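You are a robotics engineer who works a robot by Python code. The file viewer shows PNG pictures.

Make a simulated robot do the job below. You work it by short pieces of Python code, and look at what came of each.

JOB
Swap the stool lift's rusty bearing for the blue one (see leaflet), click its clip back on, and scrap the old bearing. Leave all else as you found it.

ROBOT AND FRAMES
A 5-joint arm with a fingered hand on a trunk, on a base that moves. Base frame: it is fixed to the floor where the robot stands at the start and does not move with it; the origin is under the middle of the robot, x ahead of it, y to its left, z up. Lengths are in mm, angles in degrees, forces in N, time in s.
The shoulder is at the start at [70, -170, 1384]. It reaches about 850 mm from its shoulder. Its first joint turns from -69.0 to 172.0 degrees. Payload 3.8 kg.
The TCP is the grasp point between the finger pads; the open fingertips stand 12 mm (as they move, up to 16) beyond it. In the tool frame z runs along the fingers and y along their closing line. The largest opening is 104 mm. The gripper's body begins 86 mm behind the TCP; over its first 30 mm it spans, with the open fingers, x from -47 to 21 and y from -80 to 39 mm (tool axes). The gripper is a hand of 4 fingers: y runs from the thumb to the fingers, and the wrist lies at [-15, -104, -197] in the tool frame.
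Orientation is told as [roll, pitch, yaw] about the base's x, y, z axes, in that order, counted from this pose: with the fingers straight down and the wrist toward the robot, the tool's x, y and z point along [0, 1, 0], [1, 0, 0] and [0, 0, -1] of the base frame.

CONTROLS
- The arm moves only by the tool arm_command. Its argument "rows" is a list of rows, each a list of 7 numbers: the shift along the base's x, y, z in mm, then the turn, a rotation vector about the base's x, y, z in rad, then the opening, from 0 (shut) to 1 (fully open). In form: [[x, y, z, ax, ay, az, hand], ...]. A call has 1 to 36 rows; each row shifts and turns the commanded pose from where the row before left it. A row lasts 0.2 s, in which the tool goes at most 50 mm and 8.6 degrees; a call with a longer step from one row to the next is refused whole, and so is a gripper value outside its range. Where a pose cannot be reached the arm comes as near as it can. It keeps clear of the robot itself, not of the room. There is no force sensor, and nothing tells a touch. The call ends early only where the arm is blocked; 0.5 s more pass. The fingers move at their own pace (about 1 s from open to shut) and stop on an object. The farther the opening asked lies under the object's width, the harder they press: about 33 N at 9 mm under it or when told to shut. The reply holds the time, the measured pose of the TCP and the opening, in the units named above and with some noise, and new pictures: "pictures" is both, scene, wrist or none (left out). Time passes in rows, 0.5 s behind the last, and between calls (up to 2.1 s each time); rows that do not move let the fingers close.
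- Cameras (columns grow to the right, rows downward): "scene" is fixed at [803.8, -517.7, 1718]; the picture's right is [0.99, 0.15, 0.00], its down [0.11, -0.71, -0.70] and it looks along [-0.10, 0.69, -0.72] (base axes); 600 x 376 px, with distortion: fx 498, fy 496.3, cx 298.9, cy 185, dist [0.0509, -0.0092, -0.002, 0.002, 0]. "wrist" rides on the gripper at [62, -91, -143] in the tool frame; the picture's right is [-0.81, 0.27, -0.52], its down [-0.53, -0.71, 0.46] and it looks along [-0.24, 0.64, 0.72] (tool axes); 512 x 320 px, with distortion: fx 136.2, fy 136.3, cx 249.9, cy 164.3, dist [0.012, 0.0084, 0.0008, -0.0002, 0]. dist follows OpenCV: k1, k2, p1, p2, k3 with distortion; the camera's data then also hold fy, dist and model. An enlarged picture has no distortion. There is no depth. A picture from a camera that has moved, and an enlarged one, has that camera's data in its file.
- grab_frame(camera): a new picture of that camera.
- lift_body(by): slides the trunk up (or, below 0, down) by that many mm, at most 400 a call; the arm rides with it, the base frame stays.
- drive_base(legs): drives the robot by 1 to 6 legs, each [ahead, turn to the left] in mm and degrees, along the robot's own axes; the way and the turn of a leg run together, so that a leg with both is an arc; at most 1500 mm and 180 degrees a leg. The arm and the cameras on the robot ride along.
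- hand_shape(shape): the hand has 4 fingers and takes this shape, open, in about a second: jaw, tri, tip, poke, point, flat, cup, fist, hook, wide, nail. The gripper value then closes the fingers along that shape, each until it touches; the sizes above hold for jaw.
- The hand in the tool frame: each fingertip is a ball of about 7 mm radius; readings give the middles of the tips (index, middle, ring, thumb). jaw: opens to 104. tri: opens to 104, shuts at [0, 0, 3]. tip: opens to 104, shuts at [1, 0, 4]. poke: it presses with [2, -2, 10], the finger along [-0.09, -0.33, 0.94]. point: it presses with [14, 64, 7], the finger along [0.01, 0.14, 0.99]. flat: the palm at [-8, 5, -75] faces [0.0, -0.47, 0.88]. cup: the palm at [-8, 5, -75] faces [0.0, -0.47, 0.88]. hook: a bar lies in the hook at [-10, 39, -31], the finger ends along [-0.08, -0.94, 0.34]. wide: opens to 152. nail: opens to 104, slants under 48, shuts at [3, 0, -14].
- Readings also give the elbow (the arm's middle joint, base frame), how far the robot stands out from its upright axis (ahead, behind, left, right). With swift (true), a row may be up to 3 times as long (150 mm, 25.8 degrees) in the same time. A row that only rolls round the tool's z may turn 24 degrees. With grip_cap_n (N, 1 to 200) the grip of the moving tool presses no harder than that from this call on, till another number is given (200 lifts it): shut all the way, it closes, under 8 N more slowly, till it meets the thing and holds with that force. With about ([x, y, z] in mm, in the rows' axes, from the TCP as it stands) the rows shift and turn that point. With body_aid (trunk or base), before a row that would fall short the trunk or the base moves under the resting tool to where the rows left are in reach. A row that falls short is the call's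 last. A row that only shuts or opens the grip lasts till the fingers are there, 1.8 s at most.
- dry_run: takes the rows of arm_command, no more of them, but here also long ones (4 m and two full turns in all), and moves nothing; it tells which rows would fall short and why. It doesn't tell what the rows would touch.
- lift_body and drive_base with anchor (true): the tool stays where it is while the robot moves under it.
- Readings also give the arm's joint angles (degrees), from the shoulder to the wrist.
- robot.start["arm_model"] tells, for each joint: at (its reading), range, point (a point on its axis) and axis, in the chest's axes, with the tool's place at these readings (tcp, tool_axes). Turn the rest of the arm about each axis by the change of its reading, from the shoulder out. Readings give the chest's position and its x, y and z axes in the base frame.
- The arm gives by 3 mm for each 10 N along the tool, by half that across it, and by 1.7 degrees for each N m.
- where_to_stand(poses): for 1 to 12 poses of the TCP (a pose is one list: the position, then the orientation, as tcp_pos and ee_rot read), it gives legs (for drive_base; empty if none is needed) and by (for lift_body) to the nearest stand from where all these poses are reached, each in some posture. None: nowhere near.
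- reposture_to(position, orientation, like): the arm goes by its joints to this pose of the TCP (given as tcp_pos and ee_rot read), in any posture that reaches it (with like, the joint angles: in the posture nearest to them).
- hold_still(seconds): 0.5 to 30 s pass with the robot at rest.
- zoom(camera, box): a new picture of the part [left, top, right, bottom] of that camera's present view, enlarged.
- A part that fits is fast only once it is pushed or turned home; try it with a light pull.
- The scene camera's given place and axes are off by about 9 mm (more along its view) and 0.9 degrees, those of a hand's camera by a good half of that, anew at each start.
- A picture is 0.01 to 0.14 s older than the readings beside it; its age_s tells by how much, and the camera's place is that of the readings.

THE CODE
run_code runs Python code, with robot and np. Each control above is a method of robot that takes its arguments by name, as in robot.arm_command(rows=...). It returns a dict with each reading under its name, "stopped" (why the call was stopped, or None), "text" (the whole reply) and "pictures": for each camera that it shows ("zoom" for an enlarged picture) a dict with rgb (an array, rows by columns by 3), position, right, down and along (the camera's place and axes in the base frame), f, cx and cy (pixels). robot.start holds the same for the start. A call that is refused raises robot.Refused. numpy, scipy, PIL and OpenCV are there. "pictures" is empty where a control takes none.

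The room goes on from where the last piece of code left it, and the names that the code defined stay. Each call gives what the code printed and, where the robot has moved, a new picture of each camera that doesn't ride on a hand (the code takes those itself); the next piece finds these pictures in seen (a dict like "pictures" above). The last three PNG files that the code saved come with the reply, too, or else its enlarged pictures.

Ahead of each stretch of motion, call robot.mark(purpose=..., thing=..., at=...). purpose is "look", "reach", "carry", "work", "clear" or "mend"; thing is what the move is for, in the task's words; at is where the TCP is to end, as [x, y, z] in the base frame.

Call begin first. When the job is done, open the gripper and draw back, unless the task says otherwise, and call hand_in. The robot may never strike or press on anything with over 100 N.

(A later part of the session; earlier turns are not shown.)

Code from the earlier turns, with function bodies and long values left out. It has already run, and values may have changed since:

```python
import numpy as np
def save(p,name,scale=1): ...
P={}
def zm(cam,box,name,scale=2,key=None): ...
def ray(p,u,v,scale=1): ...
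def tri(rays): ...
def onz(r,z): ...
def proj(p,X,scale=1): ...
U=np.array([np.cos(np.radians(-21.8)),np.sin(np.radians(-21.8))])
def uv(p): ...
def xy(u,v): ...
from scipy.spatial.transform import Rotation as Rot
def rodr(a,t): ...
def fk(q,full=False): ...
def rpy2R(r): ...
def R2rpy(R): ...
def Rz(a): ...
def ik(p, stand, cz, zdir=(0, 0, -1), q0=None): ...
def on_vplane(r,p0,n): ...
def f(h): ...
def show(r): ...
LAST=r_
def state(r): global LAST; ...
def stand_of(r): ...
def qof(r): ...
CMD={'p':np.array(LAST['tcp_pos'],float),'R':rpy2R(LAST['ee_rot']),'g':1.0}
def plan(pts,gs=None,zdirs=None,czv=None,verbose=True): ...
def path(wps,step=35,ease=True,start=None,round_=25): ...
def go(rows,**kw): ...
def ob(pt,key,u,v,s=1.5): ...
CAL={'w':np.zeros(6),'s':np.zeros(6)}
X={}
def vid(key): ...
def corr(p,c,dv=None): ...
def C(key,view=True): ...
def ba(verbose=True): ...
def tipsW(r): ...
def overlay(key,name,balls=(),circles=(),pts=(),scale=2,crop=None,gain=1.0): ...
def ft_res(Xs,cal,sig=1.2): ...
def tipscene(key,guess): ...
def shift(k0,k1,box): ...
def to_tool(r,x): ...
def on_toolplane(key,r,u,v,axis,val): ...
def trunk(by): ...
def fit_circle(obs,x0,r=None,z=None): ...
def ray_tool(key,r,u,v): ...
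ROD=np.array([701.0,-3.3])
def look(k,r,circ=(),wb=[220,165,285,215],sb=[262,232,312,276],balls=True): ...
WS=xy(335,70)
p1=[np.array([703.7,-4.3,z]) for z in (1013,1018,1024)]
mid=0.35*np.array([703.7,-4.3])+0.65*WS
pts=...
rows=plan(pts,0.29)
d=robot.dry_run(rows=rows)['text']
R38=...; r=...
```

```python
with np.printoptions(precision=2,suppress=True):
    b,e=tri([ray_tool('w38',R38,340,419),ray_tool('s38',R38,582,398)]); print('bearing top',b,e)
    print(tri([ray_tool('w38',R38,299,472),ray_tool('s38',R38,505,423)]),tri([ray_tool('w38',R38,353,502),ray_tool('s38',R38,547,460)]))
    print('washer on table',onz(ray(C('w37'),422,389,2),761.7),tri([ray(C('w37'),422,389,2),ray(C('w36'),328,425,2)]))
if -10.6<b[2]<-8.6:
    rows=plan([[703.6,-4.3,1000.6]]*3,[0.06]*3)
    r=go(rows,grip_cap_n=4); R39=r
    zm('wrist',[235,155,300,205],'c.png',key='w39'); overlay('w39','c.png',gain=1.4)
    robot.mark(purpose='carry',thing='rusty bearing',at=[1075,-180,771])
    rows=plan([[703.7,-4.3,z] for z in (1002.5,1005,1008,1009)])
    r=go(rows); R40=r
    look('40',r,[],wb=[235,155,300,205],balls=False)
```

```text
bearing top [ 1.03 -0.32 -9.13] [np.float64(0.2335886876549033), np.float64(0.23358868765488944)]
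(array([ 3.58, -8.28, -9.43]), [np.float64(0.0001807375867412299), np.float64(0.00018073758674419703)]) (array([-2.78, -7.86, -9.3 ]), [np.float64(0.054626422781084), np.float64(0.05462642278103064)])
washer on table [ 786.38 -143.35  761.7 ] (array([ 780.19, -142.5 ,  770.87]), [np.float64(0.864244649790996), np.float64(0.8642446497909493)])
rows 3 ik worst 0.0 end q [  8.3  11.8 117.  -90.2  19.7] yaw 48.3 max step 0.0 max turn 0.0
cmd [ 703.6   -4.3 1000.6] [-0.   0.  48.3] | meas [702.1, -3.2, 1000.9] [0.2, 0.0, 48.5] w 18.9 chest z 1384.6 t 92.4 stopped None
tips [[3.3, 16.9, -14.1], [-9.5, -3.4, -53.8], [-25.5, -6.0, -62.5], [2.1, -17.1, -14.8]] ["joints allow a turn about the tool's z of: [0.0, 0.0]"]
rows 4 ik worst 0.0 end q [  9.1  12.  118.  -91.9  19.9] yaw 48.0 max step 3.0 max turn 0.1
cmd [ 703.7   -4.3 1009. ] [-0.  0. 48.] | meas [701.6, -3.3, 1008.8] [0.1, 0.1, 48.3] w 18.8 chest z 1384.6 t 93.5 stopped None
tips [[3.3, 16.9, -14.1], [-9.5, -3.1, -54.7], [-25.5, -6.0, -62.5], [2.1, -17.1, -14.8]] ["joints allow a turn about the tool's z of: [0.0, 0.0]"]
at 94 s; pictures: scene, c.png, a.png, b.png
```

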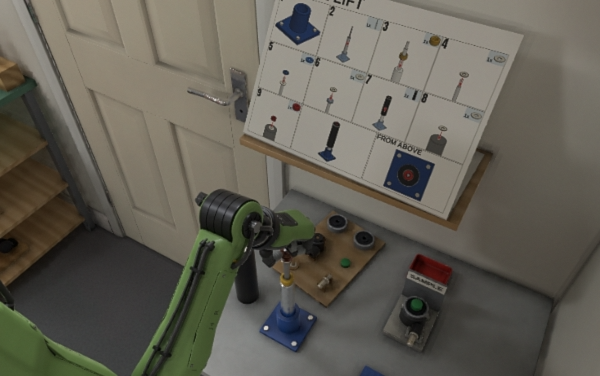

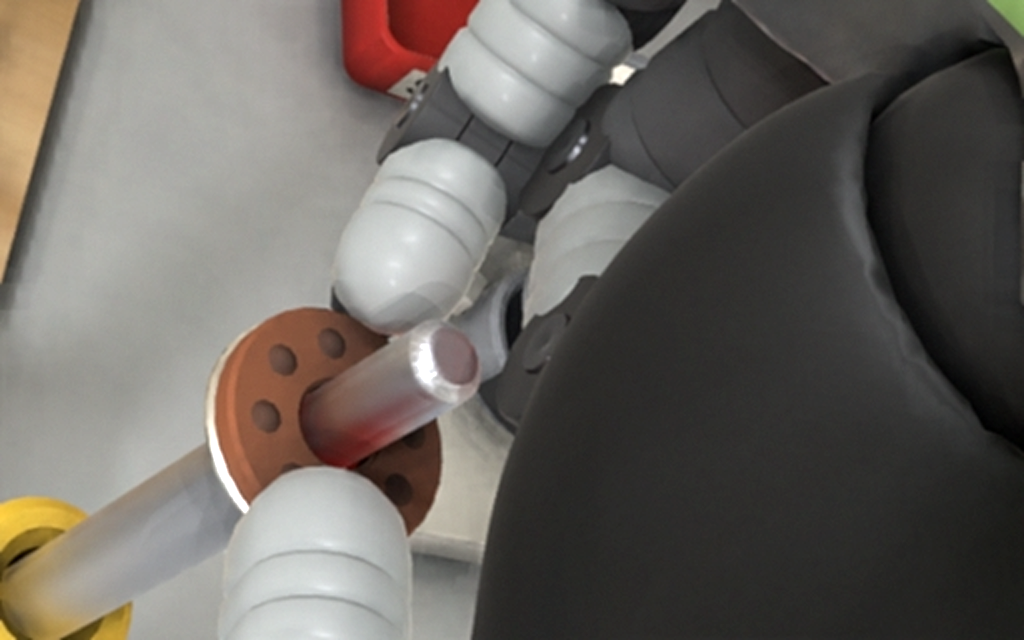

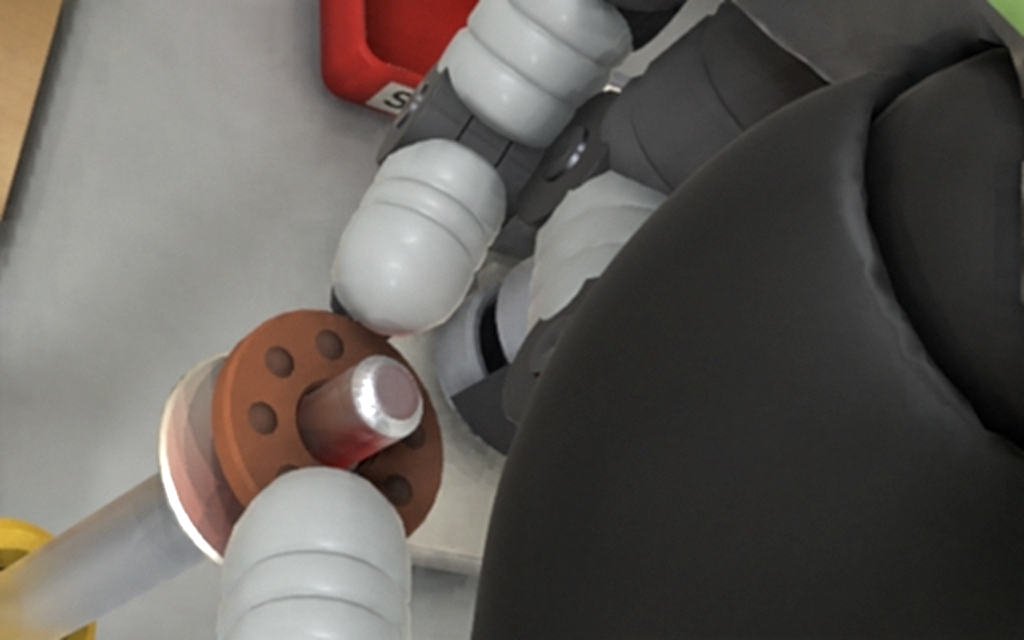

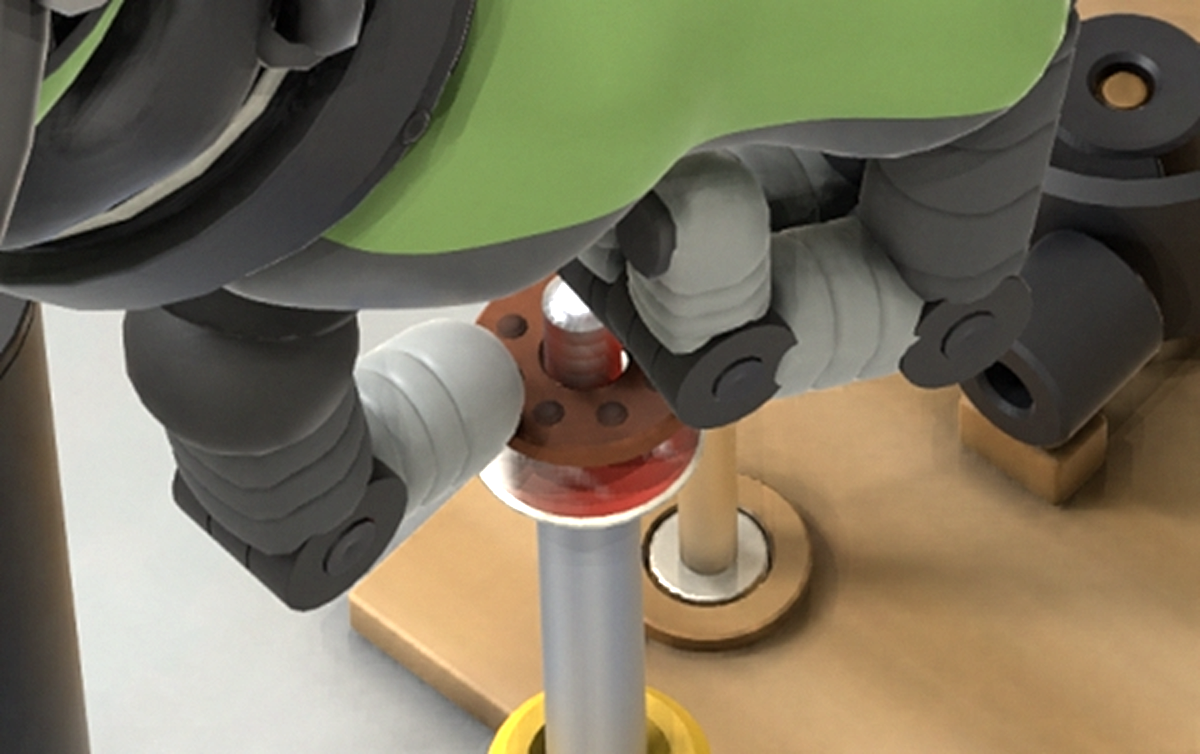

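```python
zm('wrist',[240,125,320,190],'a.png',key='w40b'); overlay('w40b','a.png',gain=1.6)
for a in [('brg','w13_clip',686,142),('jig','w13_clip',306,331),('rk4','w13_clip',608,607,3),('rk3','w13_clip',815,562,3),('jc','w13_clip',204,558,3),
          ('rk1','w13_clip',502,64,3),('rk1','w1_rack',509,57,3),('rk1','w_rack',267,220,3),('rk2','w13_clip',691,70,3),('rk2','w_rack',396,185,3),
          ('A','w35b',186,336,3),('B','w35b',846,454,2),('C','w35b',866,176,2),('pin','s23b',643,409,3),
          ('fr','w13_clip',771,539,3),('fr','w2_rack',740,497,3),('fr','w1_rack',661,424,3),('nr','w13_clip',680,558,3),('nr','w2_rack',653,518,3),('nr','w1_rack',596,399,3)]: ob(*a)
ba()
for n in ('brg','rk1','rk2','rk3','rk4','fr','nr'): print(n,uv(X[n]),X[n][2])
print('table right edge',uv(onz(ray(C('s_tab2'),890,750,2),760.5)),uv(onz(ray(C('s_tab2'),990,380,2),760.5)))
print('wall corner', uv(onz(ray(C('s_tab2'),1006,388,2),760.5)))
```

```text
cal w [-1.95 -1.73  1.08 -0.28  0.35 -0.66] [0.69 0.51 0.78 0.08 0.1  0.1 ]
cal s [ 1.14 -3.15 -5.22  0.25 -0.23 -0.03] [2.08 1.67 1.66 0.11 0.13 0.09]
(np.float64(239.0), np.float64(-96.3), np.float64(1124.7)) [-0.02  0.13  0.1   0.03  0.    0.02]
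(np.float64(467.6), np.float64(-188.2), np.float64(1123.4)) [ 0.3   0.27  0.2   0.11 -0.13  0.06]
(np.float64(592.8), np.float64(-30.2), np.float64(1175.2)) [-0.08 -0.14 -0.   -0.04  0.02 -0.04]
(np.float64(596.1), np.float64(-30.9), np.float64(1206.7)) [-0.23 -0.03 -0.24 -0.05  0.09 -0.01]
(np.float64(677.1), np.float64(-148.0), np.float64(910.4)) [ 0.19 -0.   -0.06 -0.01 -0.02 -0.02]
A [656.59 -21.19 772.93] [0.57 0.6  0.96]
B [719.82 -46.38 772.93] [0.61 0.6  0.96]
C [745.06  16.76 772.94] [0.66 0.68 0.96]
D [681.83  41.94 772.94] [0.62 0.68 0.96]
bc1 [895.4  244.72 769.76] [1.69 2.74 3.57]
bc2 [761.13 330.66 766.45] [1.47 3.88 4.6 ]
brg [1092.05 -136.17  779.38] [2.61 1.13 1.94]
fork [734.57 216.46 794.36] [0.95 1.73 2.45]
fr [1053.16 -259.37  772.99] [4.13 1.96 3.51]
green [805.89 166.8  777.87] [1.2  1.89 2.86]
jc [ 830.39 -162.18  774.54] [1.54 0.92 1.86]
jig [ 887.87 -125.66  777.16] [1.28 0.81 1.42]
nr [1007.1  -244.38  772.29] [3.63 1.79 3.38]
pin [687.49 146.04 827.54] [0.76 1.2  1.89]
rk1 [1025.24  -83.63  767.69] [3.87 1.18 2.72]
rk2 [1130.75 -117.67  766.69] [5.71 1.45 3.35]
rk3 [1076.96 -277.88  767.03] [2.65 1.4  1.93]
rk4 [ 973.43 -243.38  767.03] [2.16 1.19 1.93]
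tip [ 700.71   -2.78 1028.42] [0.57 0.58 0.82]
wh1 [775.62 278.82 787.59] [1.1  1.74 2.12]
wh2 [843.56 236.5  787.59] [1.2  1.61 2.12]
big residuals [] rms 0.2781615859166025
brg [612.4 189.8] 779.3783051086297
rk1 [530.8 213.8] 767.6931757807259
rk2 [641.4 221.4] 766.6895131417593
rk3 [651.   52.6] 767.0338105838538
rk4 [542.   46.2] 767.0334484519908
fr [622.  61.] 772.9854353978644
nr [573.7  57.8] 772.2859997934111
table right edge [662.6 313.9] [662.3 518.5]
wall corner [669.6 517.8]
at 94 s; pictures: a.png
```

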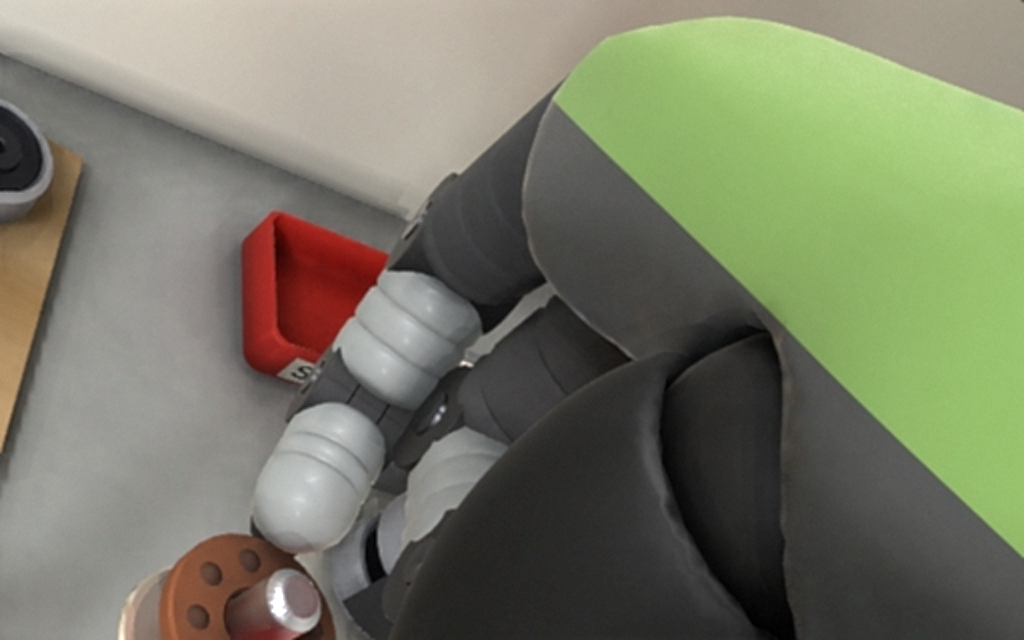

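```python
for xx in (11,13,15):
    print(xx,'dip',on_toolplane('w40b',R40,312,378,0,xx),'pip',on_toolplane('w40b',R40,413,228,0,xx),'pip top',on_toolplane('w40b',R40,455,174,0,xx-2))
st,cz=stand_of(LAST)
for nm,p in [('blue',[1092,-136,770]),('near',[*xy(570,95),770]),('clip',[993.8,-142.6,760])]:
    for c in (1100,1130,1160,1190,1220):
        q,e,rr,pts=ik(p,st,c); print(nm,c,round(e,1),q,'yaw(table)',round(rr[2]+21.8,1),'elbow',uv(pts[2]),pts[2][2].round(),'wrist',uv(pts[3]))
```

```text
11 dip [ 11.   25.1 -26.2] pip [ 11.   42.5 -41.5] pip top [  9.   52.6 -44.9]
13 dip [ 13.   20.7 -30.7] pip [ 13.   37.4 -45.4] pip top [ 11.   47.4 -48.5]
15 dip [ 15.   16.3 -35.1] pip [ 15.   32.3 -49.3] pip top [ 13.   42.1 -52.1]
blue 1100 0.0 [ 43.5  43.2  49.6 -79.   55.6] yaw(table) 5.7 elbow [359.8 -76.1] 941.0 wrist [509.9 164.7]
blue 1130 0.0 [ 42.2  42.1  46.1 -73.8  55.7] yaw(table) 7.1 elbow [355.3 -76.8] 964.0 wrist [510.5 162.2]
blue 1160 0.0 [ 41.5  41.1  41.6 -67.7  54.8] yaw(table) 9.3 elbow [350.6 -75.8] 988.0 wrist [511.7 158.3]
blue 1190 0.0 [ 41.7  39.9  35.5 -60.3  52.8] yaw(table) 12.3 elbow [345.7 -72.1] 1016.0 wrist [513.5 153.1]
blue 1220 0.0 [ 43.8  38.8  26.1 -50.6  48.7] yaw(table) 16.5 elbow [340.8 -62.7] 1050.0 wrist [516.4 146. ]
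near 1100 0.0 [  32.5   45.4   66.9 -111.9   93.7] yaw(table) -35.3 elbow [ 367.9 -115.3] 915.0 wrist [476.2 143.2]
near 1130 0.0 [  30.5   44.1   64.7 -107.4   94.4] yaw(table) -33.9 elbow [ 362.3 -119. ] 935.0 wrist [475.  140.8]
near 1160 0.0 [  28.2   42.9   62.9 -102.1   94. ] yaw(table) -30.8 elbow [ 357.  -124.5] 955.0 wrist [472.7 135.7]
near 1190 0.0 [ 25.6  41.8  61.3 -95.8  92.3] yaw(table) -26.2 elbow [ 351.9 -131.7] 975.0 wrist [469.8 127.7]
near 1220 0.0 [ 23.   40.8  59.7 -88.6  89.5] yaw(table) -20.2 elbow [ 347.  -140.1] 995.0 wrist [466.9 117. ]
clip 1100 0.0 [  27.9   41.4   78.1 -102.9   76.1] yaw(table) -7.3 elbow [ 350.1 -122.4] 889.0 wrist [418.1 145.7]
clip 1130 0.0 [ 25.4  40.3  76.  -97.8  76.2] yaw(table) -5.0 elbow [ 345.2 -129.6] 909.0 wrist [418.2 141.6]
clip 1160 0.0 [ 23.1  39.3  73.8 -91.9  75.4] yaw(table) -1.9 elbow [ 340.3 -136.8] 930.0 wrist [418.7 135.8]
clip 1190 0.0 [ 21.1  38.3  71.1 -85.3  73.7] yaw(table) 2.1 elbow [ 335.2 -143.5] 952.0 wrist [419.8 128.6]
clip 1220 0.0 [ 19.4  37.2  67.7 -78.   71.3] yaw(table) 6.7 elbow [ 330. -149.] 975.0 wrist [421.6 120.3]
at 94 s; pictures: none, as the robot has not moved
```

```python
def path2(wps,step=36,turn=6.8,round_=30,start=None,zdir=None):
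    """as path(), but spaced by the hand's turn as well"""
    fine=path(wps,step=4,ease=False,start=start,round_=round_)
    p0=CMD['p'] if start is None else np.array(start,float)
    st,cz=stand_of(LAST); q=qof(LAST); Rs=[]; allp=[p0]+fine
    for p in allp:
        q,e,rr,_=ik(p,st,cz,(0,0,-1),q); Rs.append(rpy2R(rr))
    ds=[max(np.linalg.norm(allp[i+1]-allp[i])/step,np.degrees(Rot.from_matrix(Rs[i+1]@Rs[i].T).magnitude())/turn) for i in range(len(fine))]
    s=np.r_[0,np.cumsum(ds)]; n=int(np.ceil(s[-1]))
    w=np.r_[0.35,0.7,np.ones(max(n-2,0)),0.7,0.35] if n>=3 else np.array([0.5,1,0.5])
    ss=np.cumsum(w)/w.sum()*s[-1]; A=np.array(allp)
    return [np.array([np.interp(x,s,A[:,k]) for k in range(3)]) for x in ss]
def safe_go(rows,**kw):
    d=robot.dry_run(rows=rows)['text']
    if 'would fall short' in d: print(d); raise RuntimeError('short')
    return go(rows,**kw)
NR=xy(570.5,115); print(NR)
p1=[np.array([703.7,-4.3,z]) for z in (1012,1017,1023)]
pts=p1+path2([[703.7,-4.3,1042],[760,-35,1040],[*NR,1000]],start=p1[-1])
rows=plan(pts); r=safe_go(rows); R41=r
zm('wrist',[195,160,295,250],'a.png',key='w41')
g=robot.grab_frame(camera='wrist')['pictures']['wrist']; save(g,'c.png',2); P['w41f']=g
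```

```text
[1025.4 -190.1]
rows 20 ik worst 0.0 end q [ 28.1  42.8  64.6 -97.3  85.7] yaw -42.1 max step 32.8 max turn 6.3
cmd [1025.4 -190.1 1000. ] [  0.    0.  -42.1] | meas [1023.6, -189.5, 1000.3] [0.3, 0.1, -41.9] w 18.8 chest z 1384.6 t 98.0 stopped None
tips [[3.3, 16.9, -14.1], [-9.5, -3.1, -54.7], [-25.5, -6.0, -62.5], [2.1, -17.1, -14.8]] ["joints allow a turn about the tool's z of: [0.0, 0.0]"]
at 98 s; pictures: scene, a.png, c.png
```

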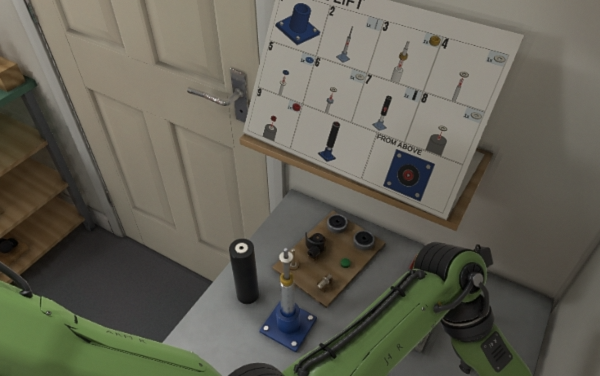

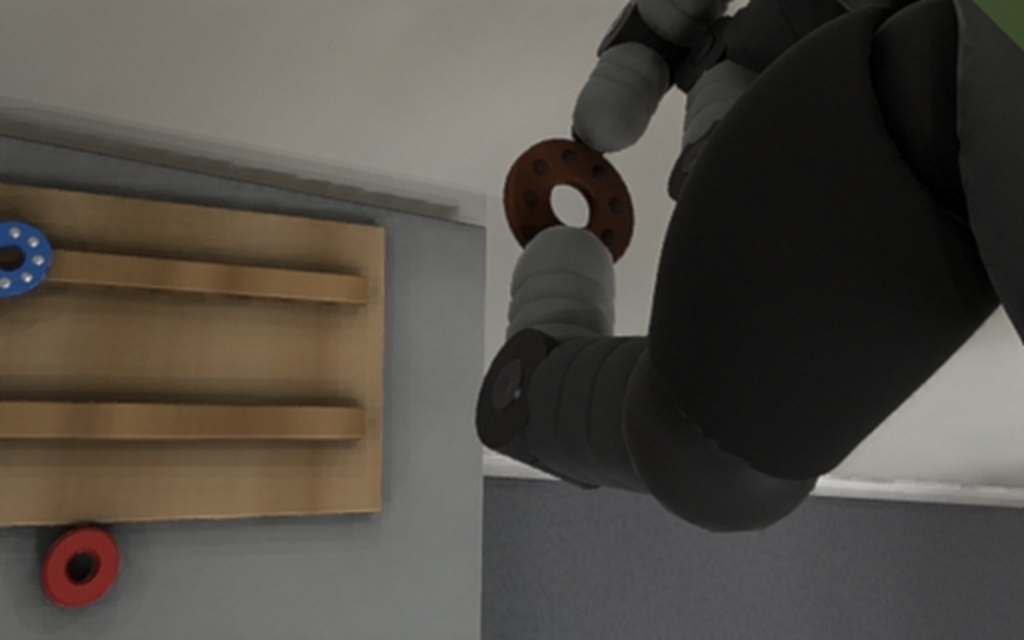

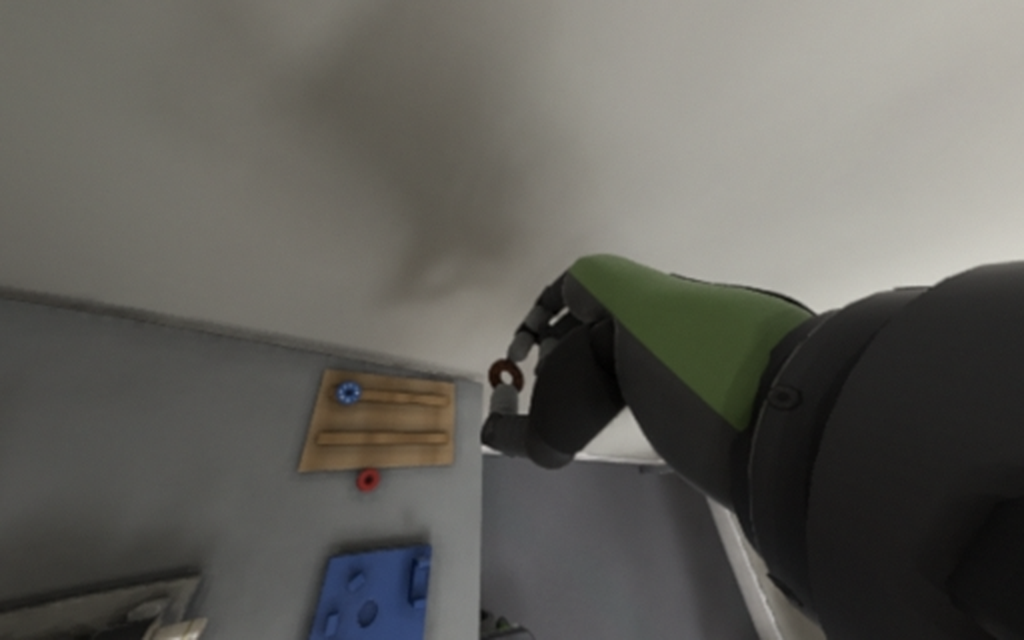

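```python
zm('wrist',[145,178,245,250],'a.png',key='w41r')
r=trunk(-195); R42=r
g=robot.grab_frame(camera='wrist')['pictures']['wrist']; save(g,'c.png',2); P['w42f']=g
zm('wrist',[130,120,300,240],'b.png',key='w42r')
```

```text
trunk -195 cmd [1025.4 -190.1  805. ] meas [1023.2, -190.9, 805.7] [0.2, -0.2, -42.0] chest [284.7, -367.3, 1189.0] [-641.0, 299.0] t 101.0 None
at 101 s; pictures: scene, a.png, c.png, b.png
```

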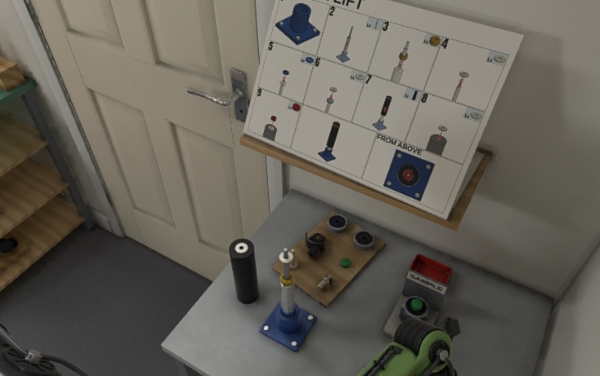

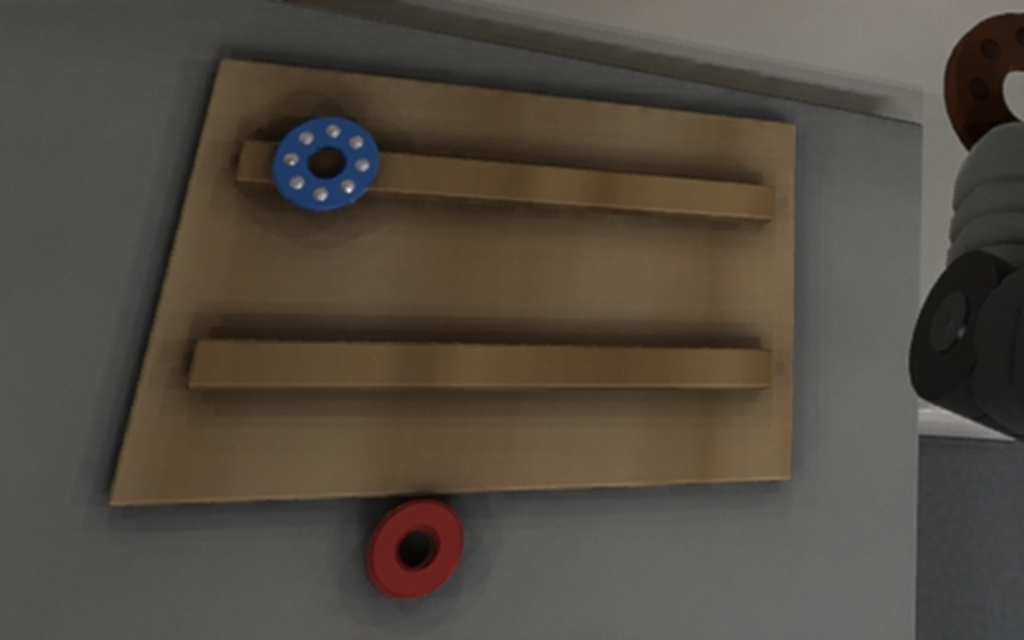

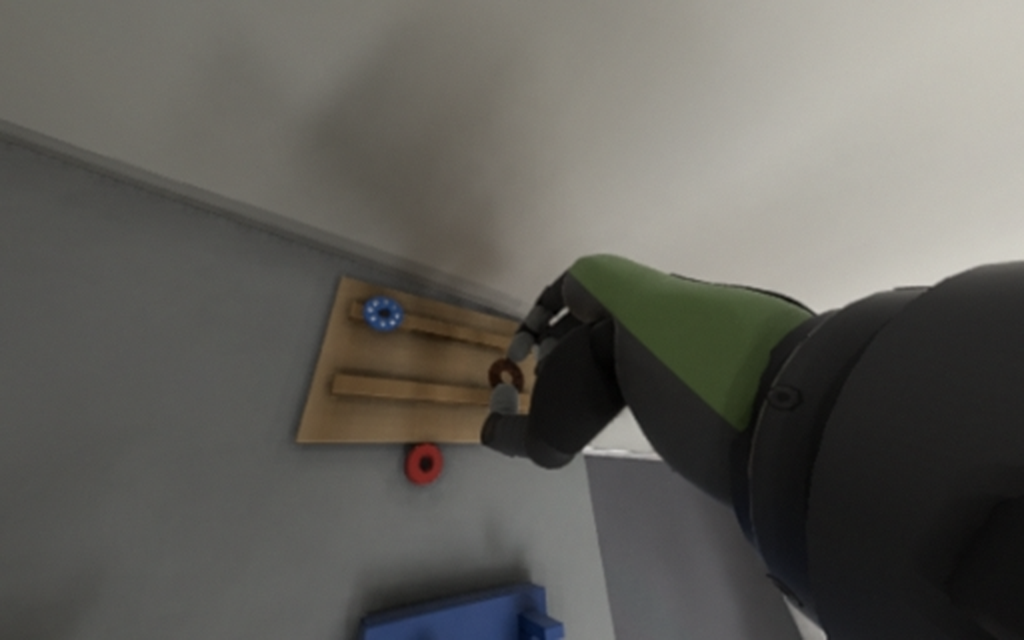

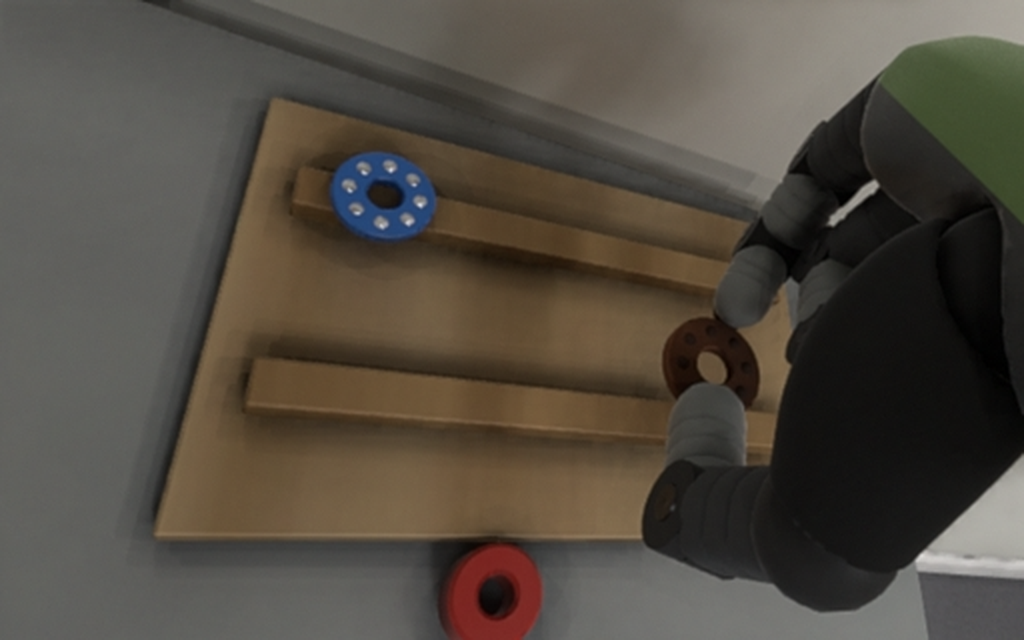

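```python
for a in [('brg','w41r',326,162),('brg','w42r',385,193),('rk2','w41r',224,59,2),('rk2','w42r',274,99,2),('rk1','w41r',111,504,2),('rk1','w42r',156,536,2),('rk3','w41r',795,125,2),('rk4','w41r',790,479,2),
          ('n1','w41r',199,340,2),('n1','w42r',255,358,2),('n2','w41r',189,386,2),('n2','w42r',246,407,2),('f1','w41r',245,141,2),('f1','w42r',301,166,2),('f2','w41r',238,179,2),('f2','w42r',293,201,2),
          ('n2','w13_clip',566,89,3),('n1','w13_clip',587,89,3),('f2','w13_clip',654,91,3),
          ('clip','w41r',417,549,2),('clip','w42r',495,596,2),('clip','w13_clip',524,261,2)]: ob(*a)
ba(False)
with np.printoptions(precision=2,suppress=True):
    print(CAL)
    for n in ('brg','rk1','rk2','rk3','rk4','n1','n2','f1','f2','clip','tip','A'): print(n,X[n],uv(X[n]))
    zr=np.mean([X[n][2] for n in ('n1','n2','f1','f2')])
    n3=onz(ray(C('w41r'),769,350,2),zr); n4=onz(ray(C('w41r'),769,387,2),zr); print('near rail end',uv(n3),uv(n4),zr)
    print('table edge',uv(onz(ray(C('w42r'),470,111,2),760.5)),uv(onz(ray(C('w41r'),920,125,2),760.5)),uv(onz(ray(C('w41r'),500,48,2),760.5)))
    for zz in (0,80): print('wall foot',zz,uv(onz(ray(C('w41'),1000,507,2),zz)),uv(onz(ray(C('w41'),1000,484,2),zz)))
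    print('held',on_toolplane('w42r',R42,713,366,2,-9.2))
```

```text
{'w': array([-1.96, -1.73,  0.92, -0.29,  0.36, -0.65]), 's': array([ 0.97, -3.28, -5.38,  0.24, -0.22, -0.02])}
brg [1093.22 -136.58  778.73] [613.59 189.87]
rk1 [1026.44  -84.16  766.94] [532.12 213.74]
rk2 [1130.14 -118.04  766.57] [640.99 220.79]
rk3 [1077.53 -278.45  766.66] [651.7   52.31]
rk4 [ 973.9  -243.96  766.66] [542.68  45.85]
n1 [1056.71 -104.03  773.89] [567.6  206.53]
n2 [1046.75 -101.11  772.8 ] [557.27 205.54]
f1 [1103.86 -119.45  775.08] [617.11 209.72]
f2 [1094.73 -116.69  773.54] [607.61 208.89]
clip [ 993.54 -143.45  770.23] [523.59 146.47]
tip [ 700.69   -2.87 1028.47] [199.47 168.24]
A [656.58 -21.3  772.94] [165.36 134.75]
near rail end [577.08  58.36] [566.63  57.45] 773.8268381838149
table edge [663.72 169.69] [662.7    0.63] [661.72 150.19]
wall foot 0 [  659.26 -1392.24] [  695.05 -1406.61]
wall foot 80 [  648.54 -1280.46] [  681.84 -1293.83]
held [ 2.2  -0.39 -9.2 ]
at 101 s; pictures: none, as the robot has not moved
```

```python
def tcp_for(center,off,yaw): 
    return np.array(center[:2])-(rpy2R([0,0,yaw])@np.array([off[0],off[1],0]))[:2]
OB=xy(568.2,115); t=tcp_for(OB,[2.2,-0.4],-47)+[1.0,0]; print(OB,t)
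rows=plan([[*t,z] for z in (798,787,778,774.5)])
r=safe_go(rows); R43=r
zm('wrist',[205,155,300,215],'a.png',key='w43')
overlay('w43','a.png',circles=[([*OB,778.6],12.35)],pts=[np.linspace([*xy(557.3,205.5),774.2],[*xy(566.6,57.5),774.2],40),np.linspace([*xy(567.6,206.5),774.2],[*xy(577.1,58.4),774.2],40)],gain=1.5)
print(np.array(r['tcp_pos'])+rpy2R(r['ee_rot'])@[2.2,-0.4,-9.2],uv(np.array(r['tcp_pos'])+rpy2R(r['ee_rot'])@[2.2,-0.4,-9.2]))
```

```text
[1023.3 -189.2] [1022.9 -191. ]
rows 4 ik worst 0.0 end q [ 25.6  41.6  62.9 -91.6  84.7] yaw -38.3 max step 11.0 max turn 1.4
cmd [1022.9 -191.   774.5] [ -0.   -0.  -38.3] | meas [1020.7, -189.2, 774.5] [0.0, -0.2, -38.2] w 18.8 chest z 1189.0 t 102.4 stopped None
tips [[3.3, 16.9, -14.1], [-9.5, -3.1, -54.7], [-25.5, -6.0, -62.5], [2.1, -17.1, -14.8]] ["joints allow a turn about the tool's z of: [0.0, 0.0]"]
[1021.7 -187.2  783.7] [566.  116.3]
at 102 s; pictures: scene, a.png
```

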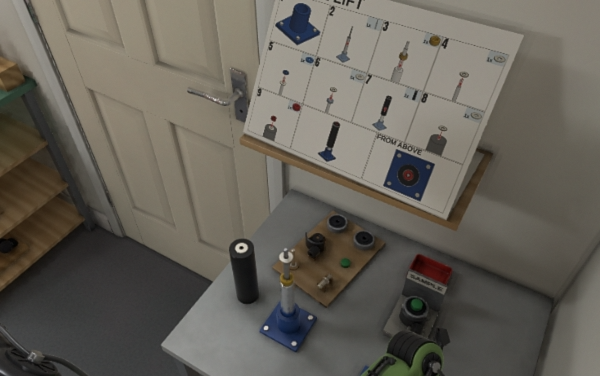

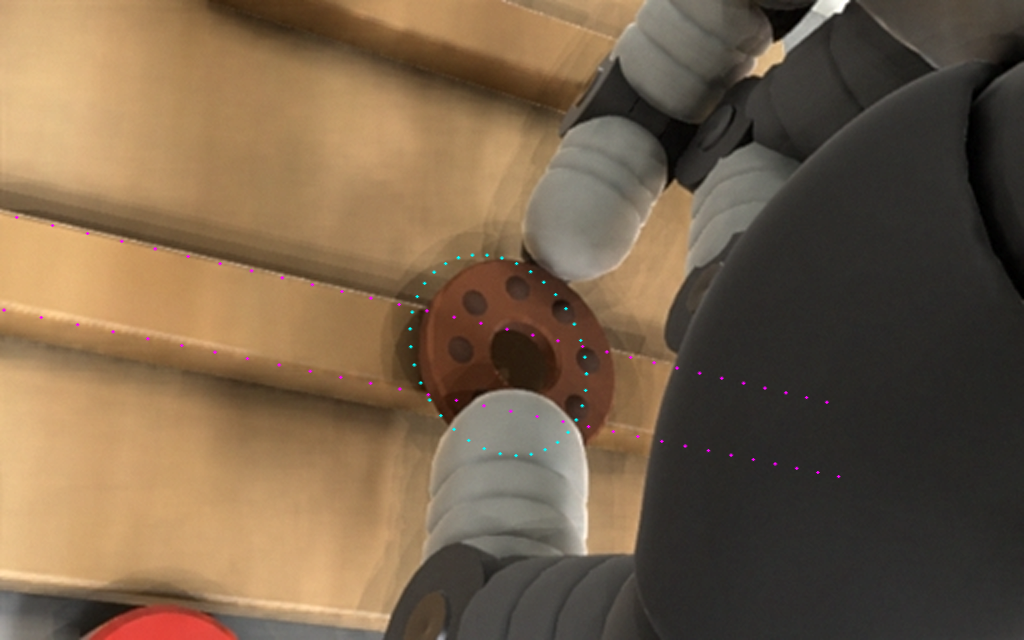

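```python
t2=t+2.8*U
rows=plan([[*t2,772],[*t2,769.8],[*t2,768.3],[*t2,768.3]])
r=safe_go(rows); R44=r
zm('wrist',[205,155,300,215],'a.png',key='w44')
overlay('w44','a.png',pts=[np.linspace([*xy(557.3,205.5),774.2],[*xy(566.6,57.5),774.2],40),np.linspace([*xy(567.6,206.5),774.2],[*xy(577.1,58.4),774.2],40)],gain=1.5)
c=np.array(r['tcp_pos'])+rpy2R(r['ee_rot'])@[2.2,-0.4,-9.2]; print(c,uv(c),shift('w43','w44',(445,270,600,385)),shift('w43','w44',(525,130,660,275)))
```

```text
rows 4 ik worst 0.0 end q [ 25.5  41.5  61.8 -89.8  84.2] yaw -37.5 max step 3.8 max turn 0.3
cmd [1025.5 -192.1  768.3] [ -0.    0.  -37.5] | meas [1022.8, -192.5, 768.9] [0.0, -0.1, -37.8] w 18.8 chest z 1189.0 t 103.9 stopped None
tips [[3.3, 16.9, -14.1], [-9.5, -3.1, -54.7], [-25.5, -6.0, -62.5], [2.1, -17.1, -14.8]] ["joints allow a turn about the tool's z of: [0.0, 0.0]"]
[1023.8 -190.5  778.1] [569.2 114. ] (1, -2, 0.92) (-2, -2, 0.96)
at 104 s; pictures: scene, a.png
```

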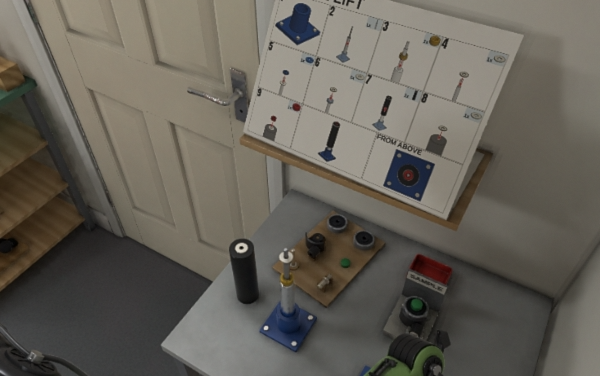

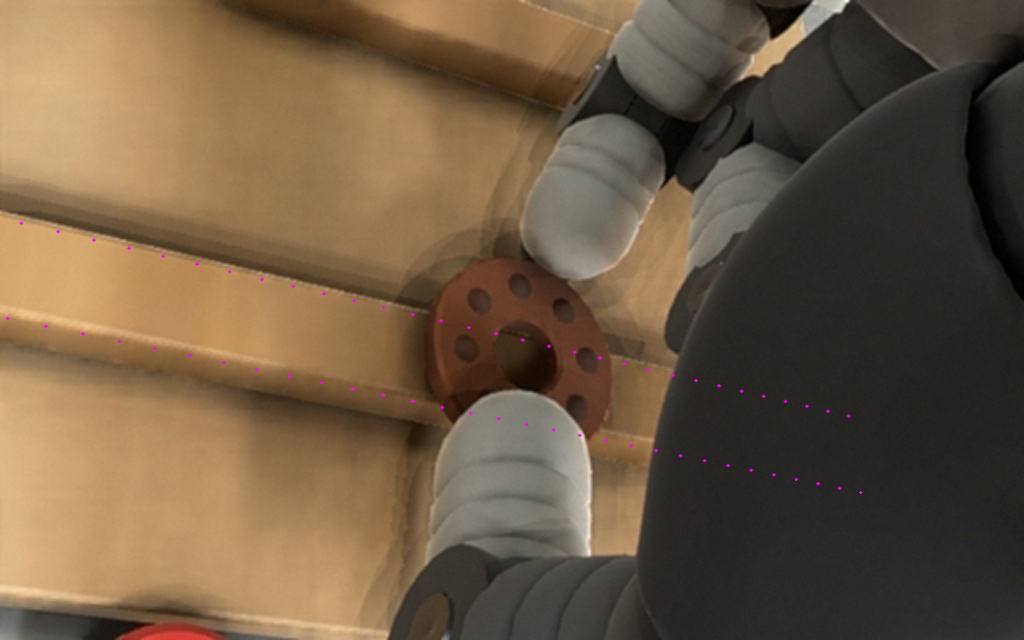

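```python
robot.mark(purpose='clear',thing='rusty bearing',at=[*map(float,t2),790])
rows=plan([[*t2,768.6],[*t2,768.6],[*t2,774],[*t2,785]],[0.06,0.29,0.29,0.29])
r=safe_go(rows); R45=r
zm('wrist',[205,155,300,215],'c.png',key='w45')
BL=X['brg'][:2]+0.5*U
tb=tcp_for(BL,[2.0,-0.4],-9.5)+[1.5,0]; print(tb)
robot.mark(purpose='reach',thing='blue bearing',at=[*map(float,tb),768.5])
pts=path2([[*(0.8*t2+0.2*tb),797],[*(0.15*t2+0.85*tb),795],[*(tb-1.5*U),780]],step=25,round_=15)
rows=plan(pts,0.28); r=safe_go(rows); R46=r
zm('wrist',[215,150,300,210],'a.png',key='w46')
overlay('w46','a.png',circles=[(X['brg'],12.35)],gain=1.5)
g=robot.grab_frame(camera='wrist')['pictures']['wrist']; save(g,'b.png',2); P['w46f']=g
```

```text
rows 4 ik worst 0.0 end q [ 26.7  42.2  62.9 -93.3  84.9] yaw -39.8 max step 11.0 max turn 1.5
cmd [1025.5 -192.1  785. ] [  0.    0.  -39.8] | meas [1023.7, -190.7, 784.2] [0.0, -0.2, -39.8] w 30.0 chest z 1189.0 t 105.7 stopped None
tips [[2.4, 23.7, -13.5], [-9.1, -3.8, -47.0], [-25.0, -6.5, -56.1], [2.0, -23.3, -15.9]] ["joints allow a turn about the tool's z of: [0.0, 0.0]"]
[1095.2 -138.8]
rows 7 ik worst 0.0 end q [ 42.1  40.4  36.8 -62.3  53.1] yaw -10.4 max step 18.5 max turn 5.8
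cmd [1093.9 -138.2  780. ] [ -0.   -0.  -10.4] | meas [1089.4, -137.3, 780.5] [-0.2, -0.9, -10.2] w 26.8 chest z 1188.8 t 107.5 stopped None
tips [[1.8, 19.3, -13.6], [-9.1, -3.8, -47.0], [-25.0, -6.5, -56.1], [2.0, -23.3, -15.9]] ["joints allow a turn about the tool's z of: [0.0, 0.0]"]
at 107 s; pictures: scene, c.png, a.png, b.png
```

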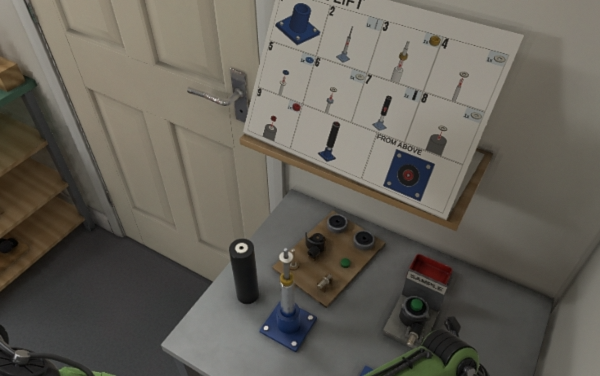

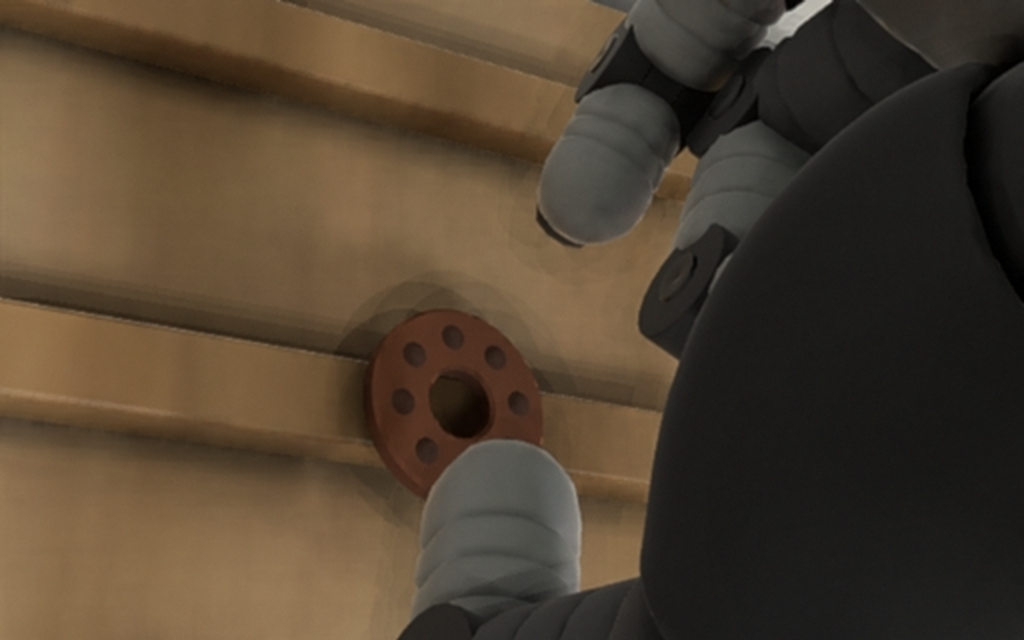

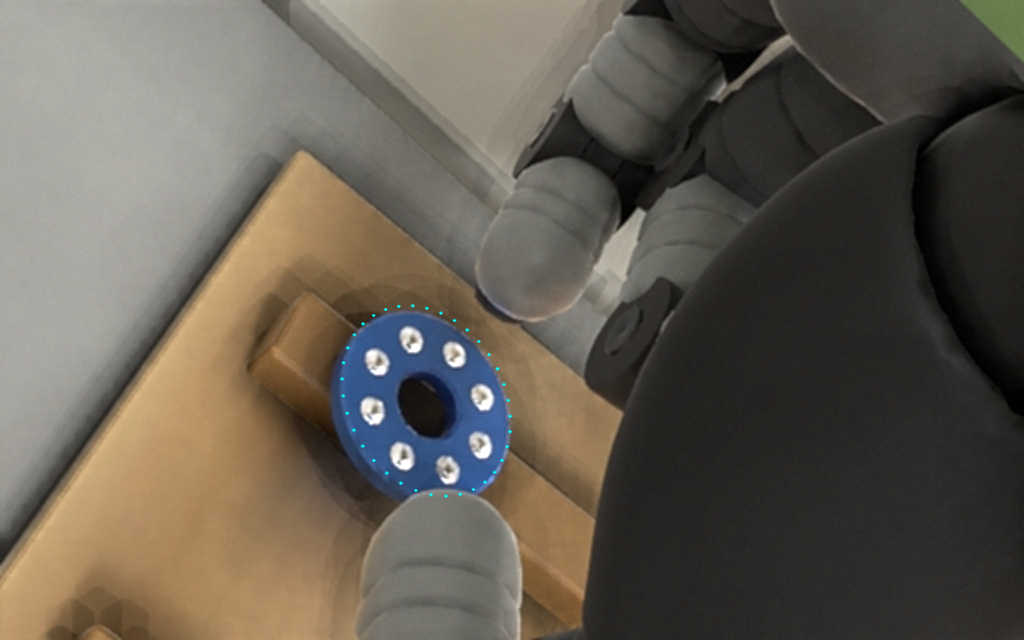

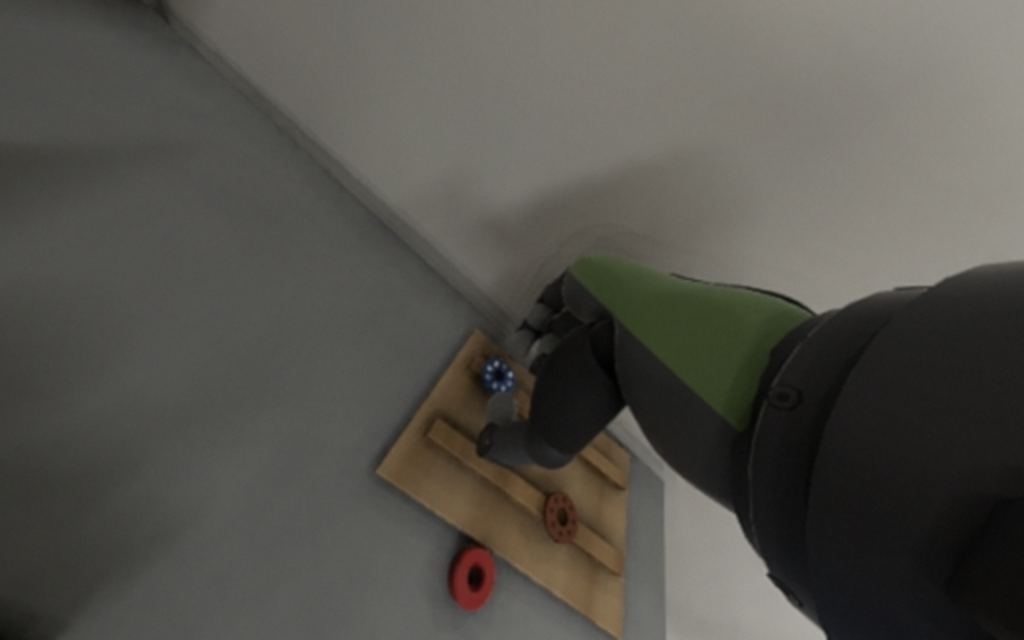

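```python
with np.printoptions(precision=2,suppress=True):
    b=onz(ray(C('w46'),427,405,2),778.5); print(b,uv(b),to_tool(R46,b),'tcp',uv(R46['tcp_pos']),'cmd',uv(CMD['p']))
    print('old',tri([ray(C('w45'),461,403,2),ray(C('w46f'),565,517,2)]),onz(ray(C('w45'),461,403,2),778.5))
zm('wrist',[245,120,325,185],'c.png',key='w46b'); overlay('w46b','c.png',gain=2.0)
robot.mark(purpose='mend',thing='blue bearing',at=[1084,-135,769])
yd=np.array([np.cos(np.radians(-11)),np.sin(np.radians(-11))]); xd=np.array([-yd[1],yd[0]])
tb=b[:2]-2.0*xd-11*yd+[2.0,-0.5]; print(tb,uv(tb))
rows=plan([[*(tb+4*yd),779],[*tb,777.5],[*tb,777],[*tb,777]],[0.28,0.32,0.41,0.41])
r=safe_go(rows); R47=r
zm('wrist',[215,140,300,210],'a.png',key='w47'); overlay('w47','a.png',circles=[(b,12.35)],gain=1.5)
zm('wrist',[245,120,325,185],'b.png',key='w47b'); overlay('w47b','b.png',gain=2.0)
print(uv(r['tcp_pos']),to_tool(r,b))
```

```text
[1092.29 -136.68  778.5 ] [612.76 189.43] [1.13 2.7  2.04] tcp [610.31 187.78] cmd [614.8  188.55]
old (array([1021.68, -182.92,  788.66]), [np.float64(0.230304898962974), np.float64(0.23030489896299414)]) [1023.36 -190.01  778.5 ]
[1083.1 -137. ] [604.4 185.7]
rows 4 ik worst 0.0 end q [ 39.6  40.3  40.8 -65.2  55.9] yaw -12.0 max step 6.9 max turn 1.2
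cmd [1083.1 -137.   777. ] [ -0.   0. -12.] | meas [1079.6, -135.9, 774.9] [-0.4, -0.3, -11.6] w 45.5 chest z 1188.9 t 108.8 stopped None
tips [[1.3, 32.3, -13.9], [-9.1, -3.8, -47.0], [-25.0, -6.5, -56.1], [0.4, -29.3, -15.2]] ["joints allow a turn about the tool's z of: [0.0, 0.0]"]
[600.7 185.4] [ 1.8 12.6 -3.5]
at 109 s; pictures: scene, c.png, a.png, b.png
```

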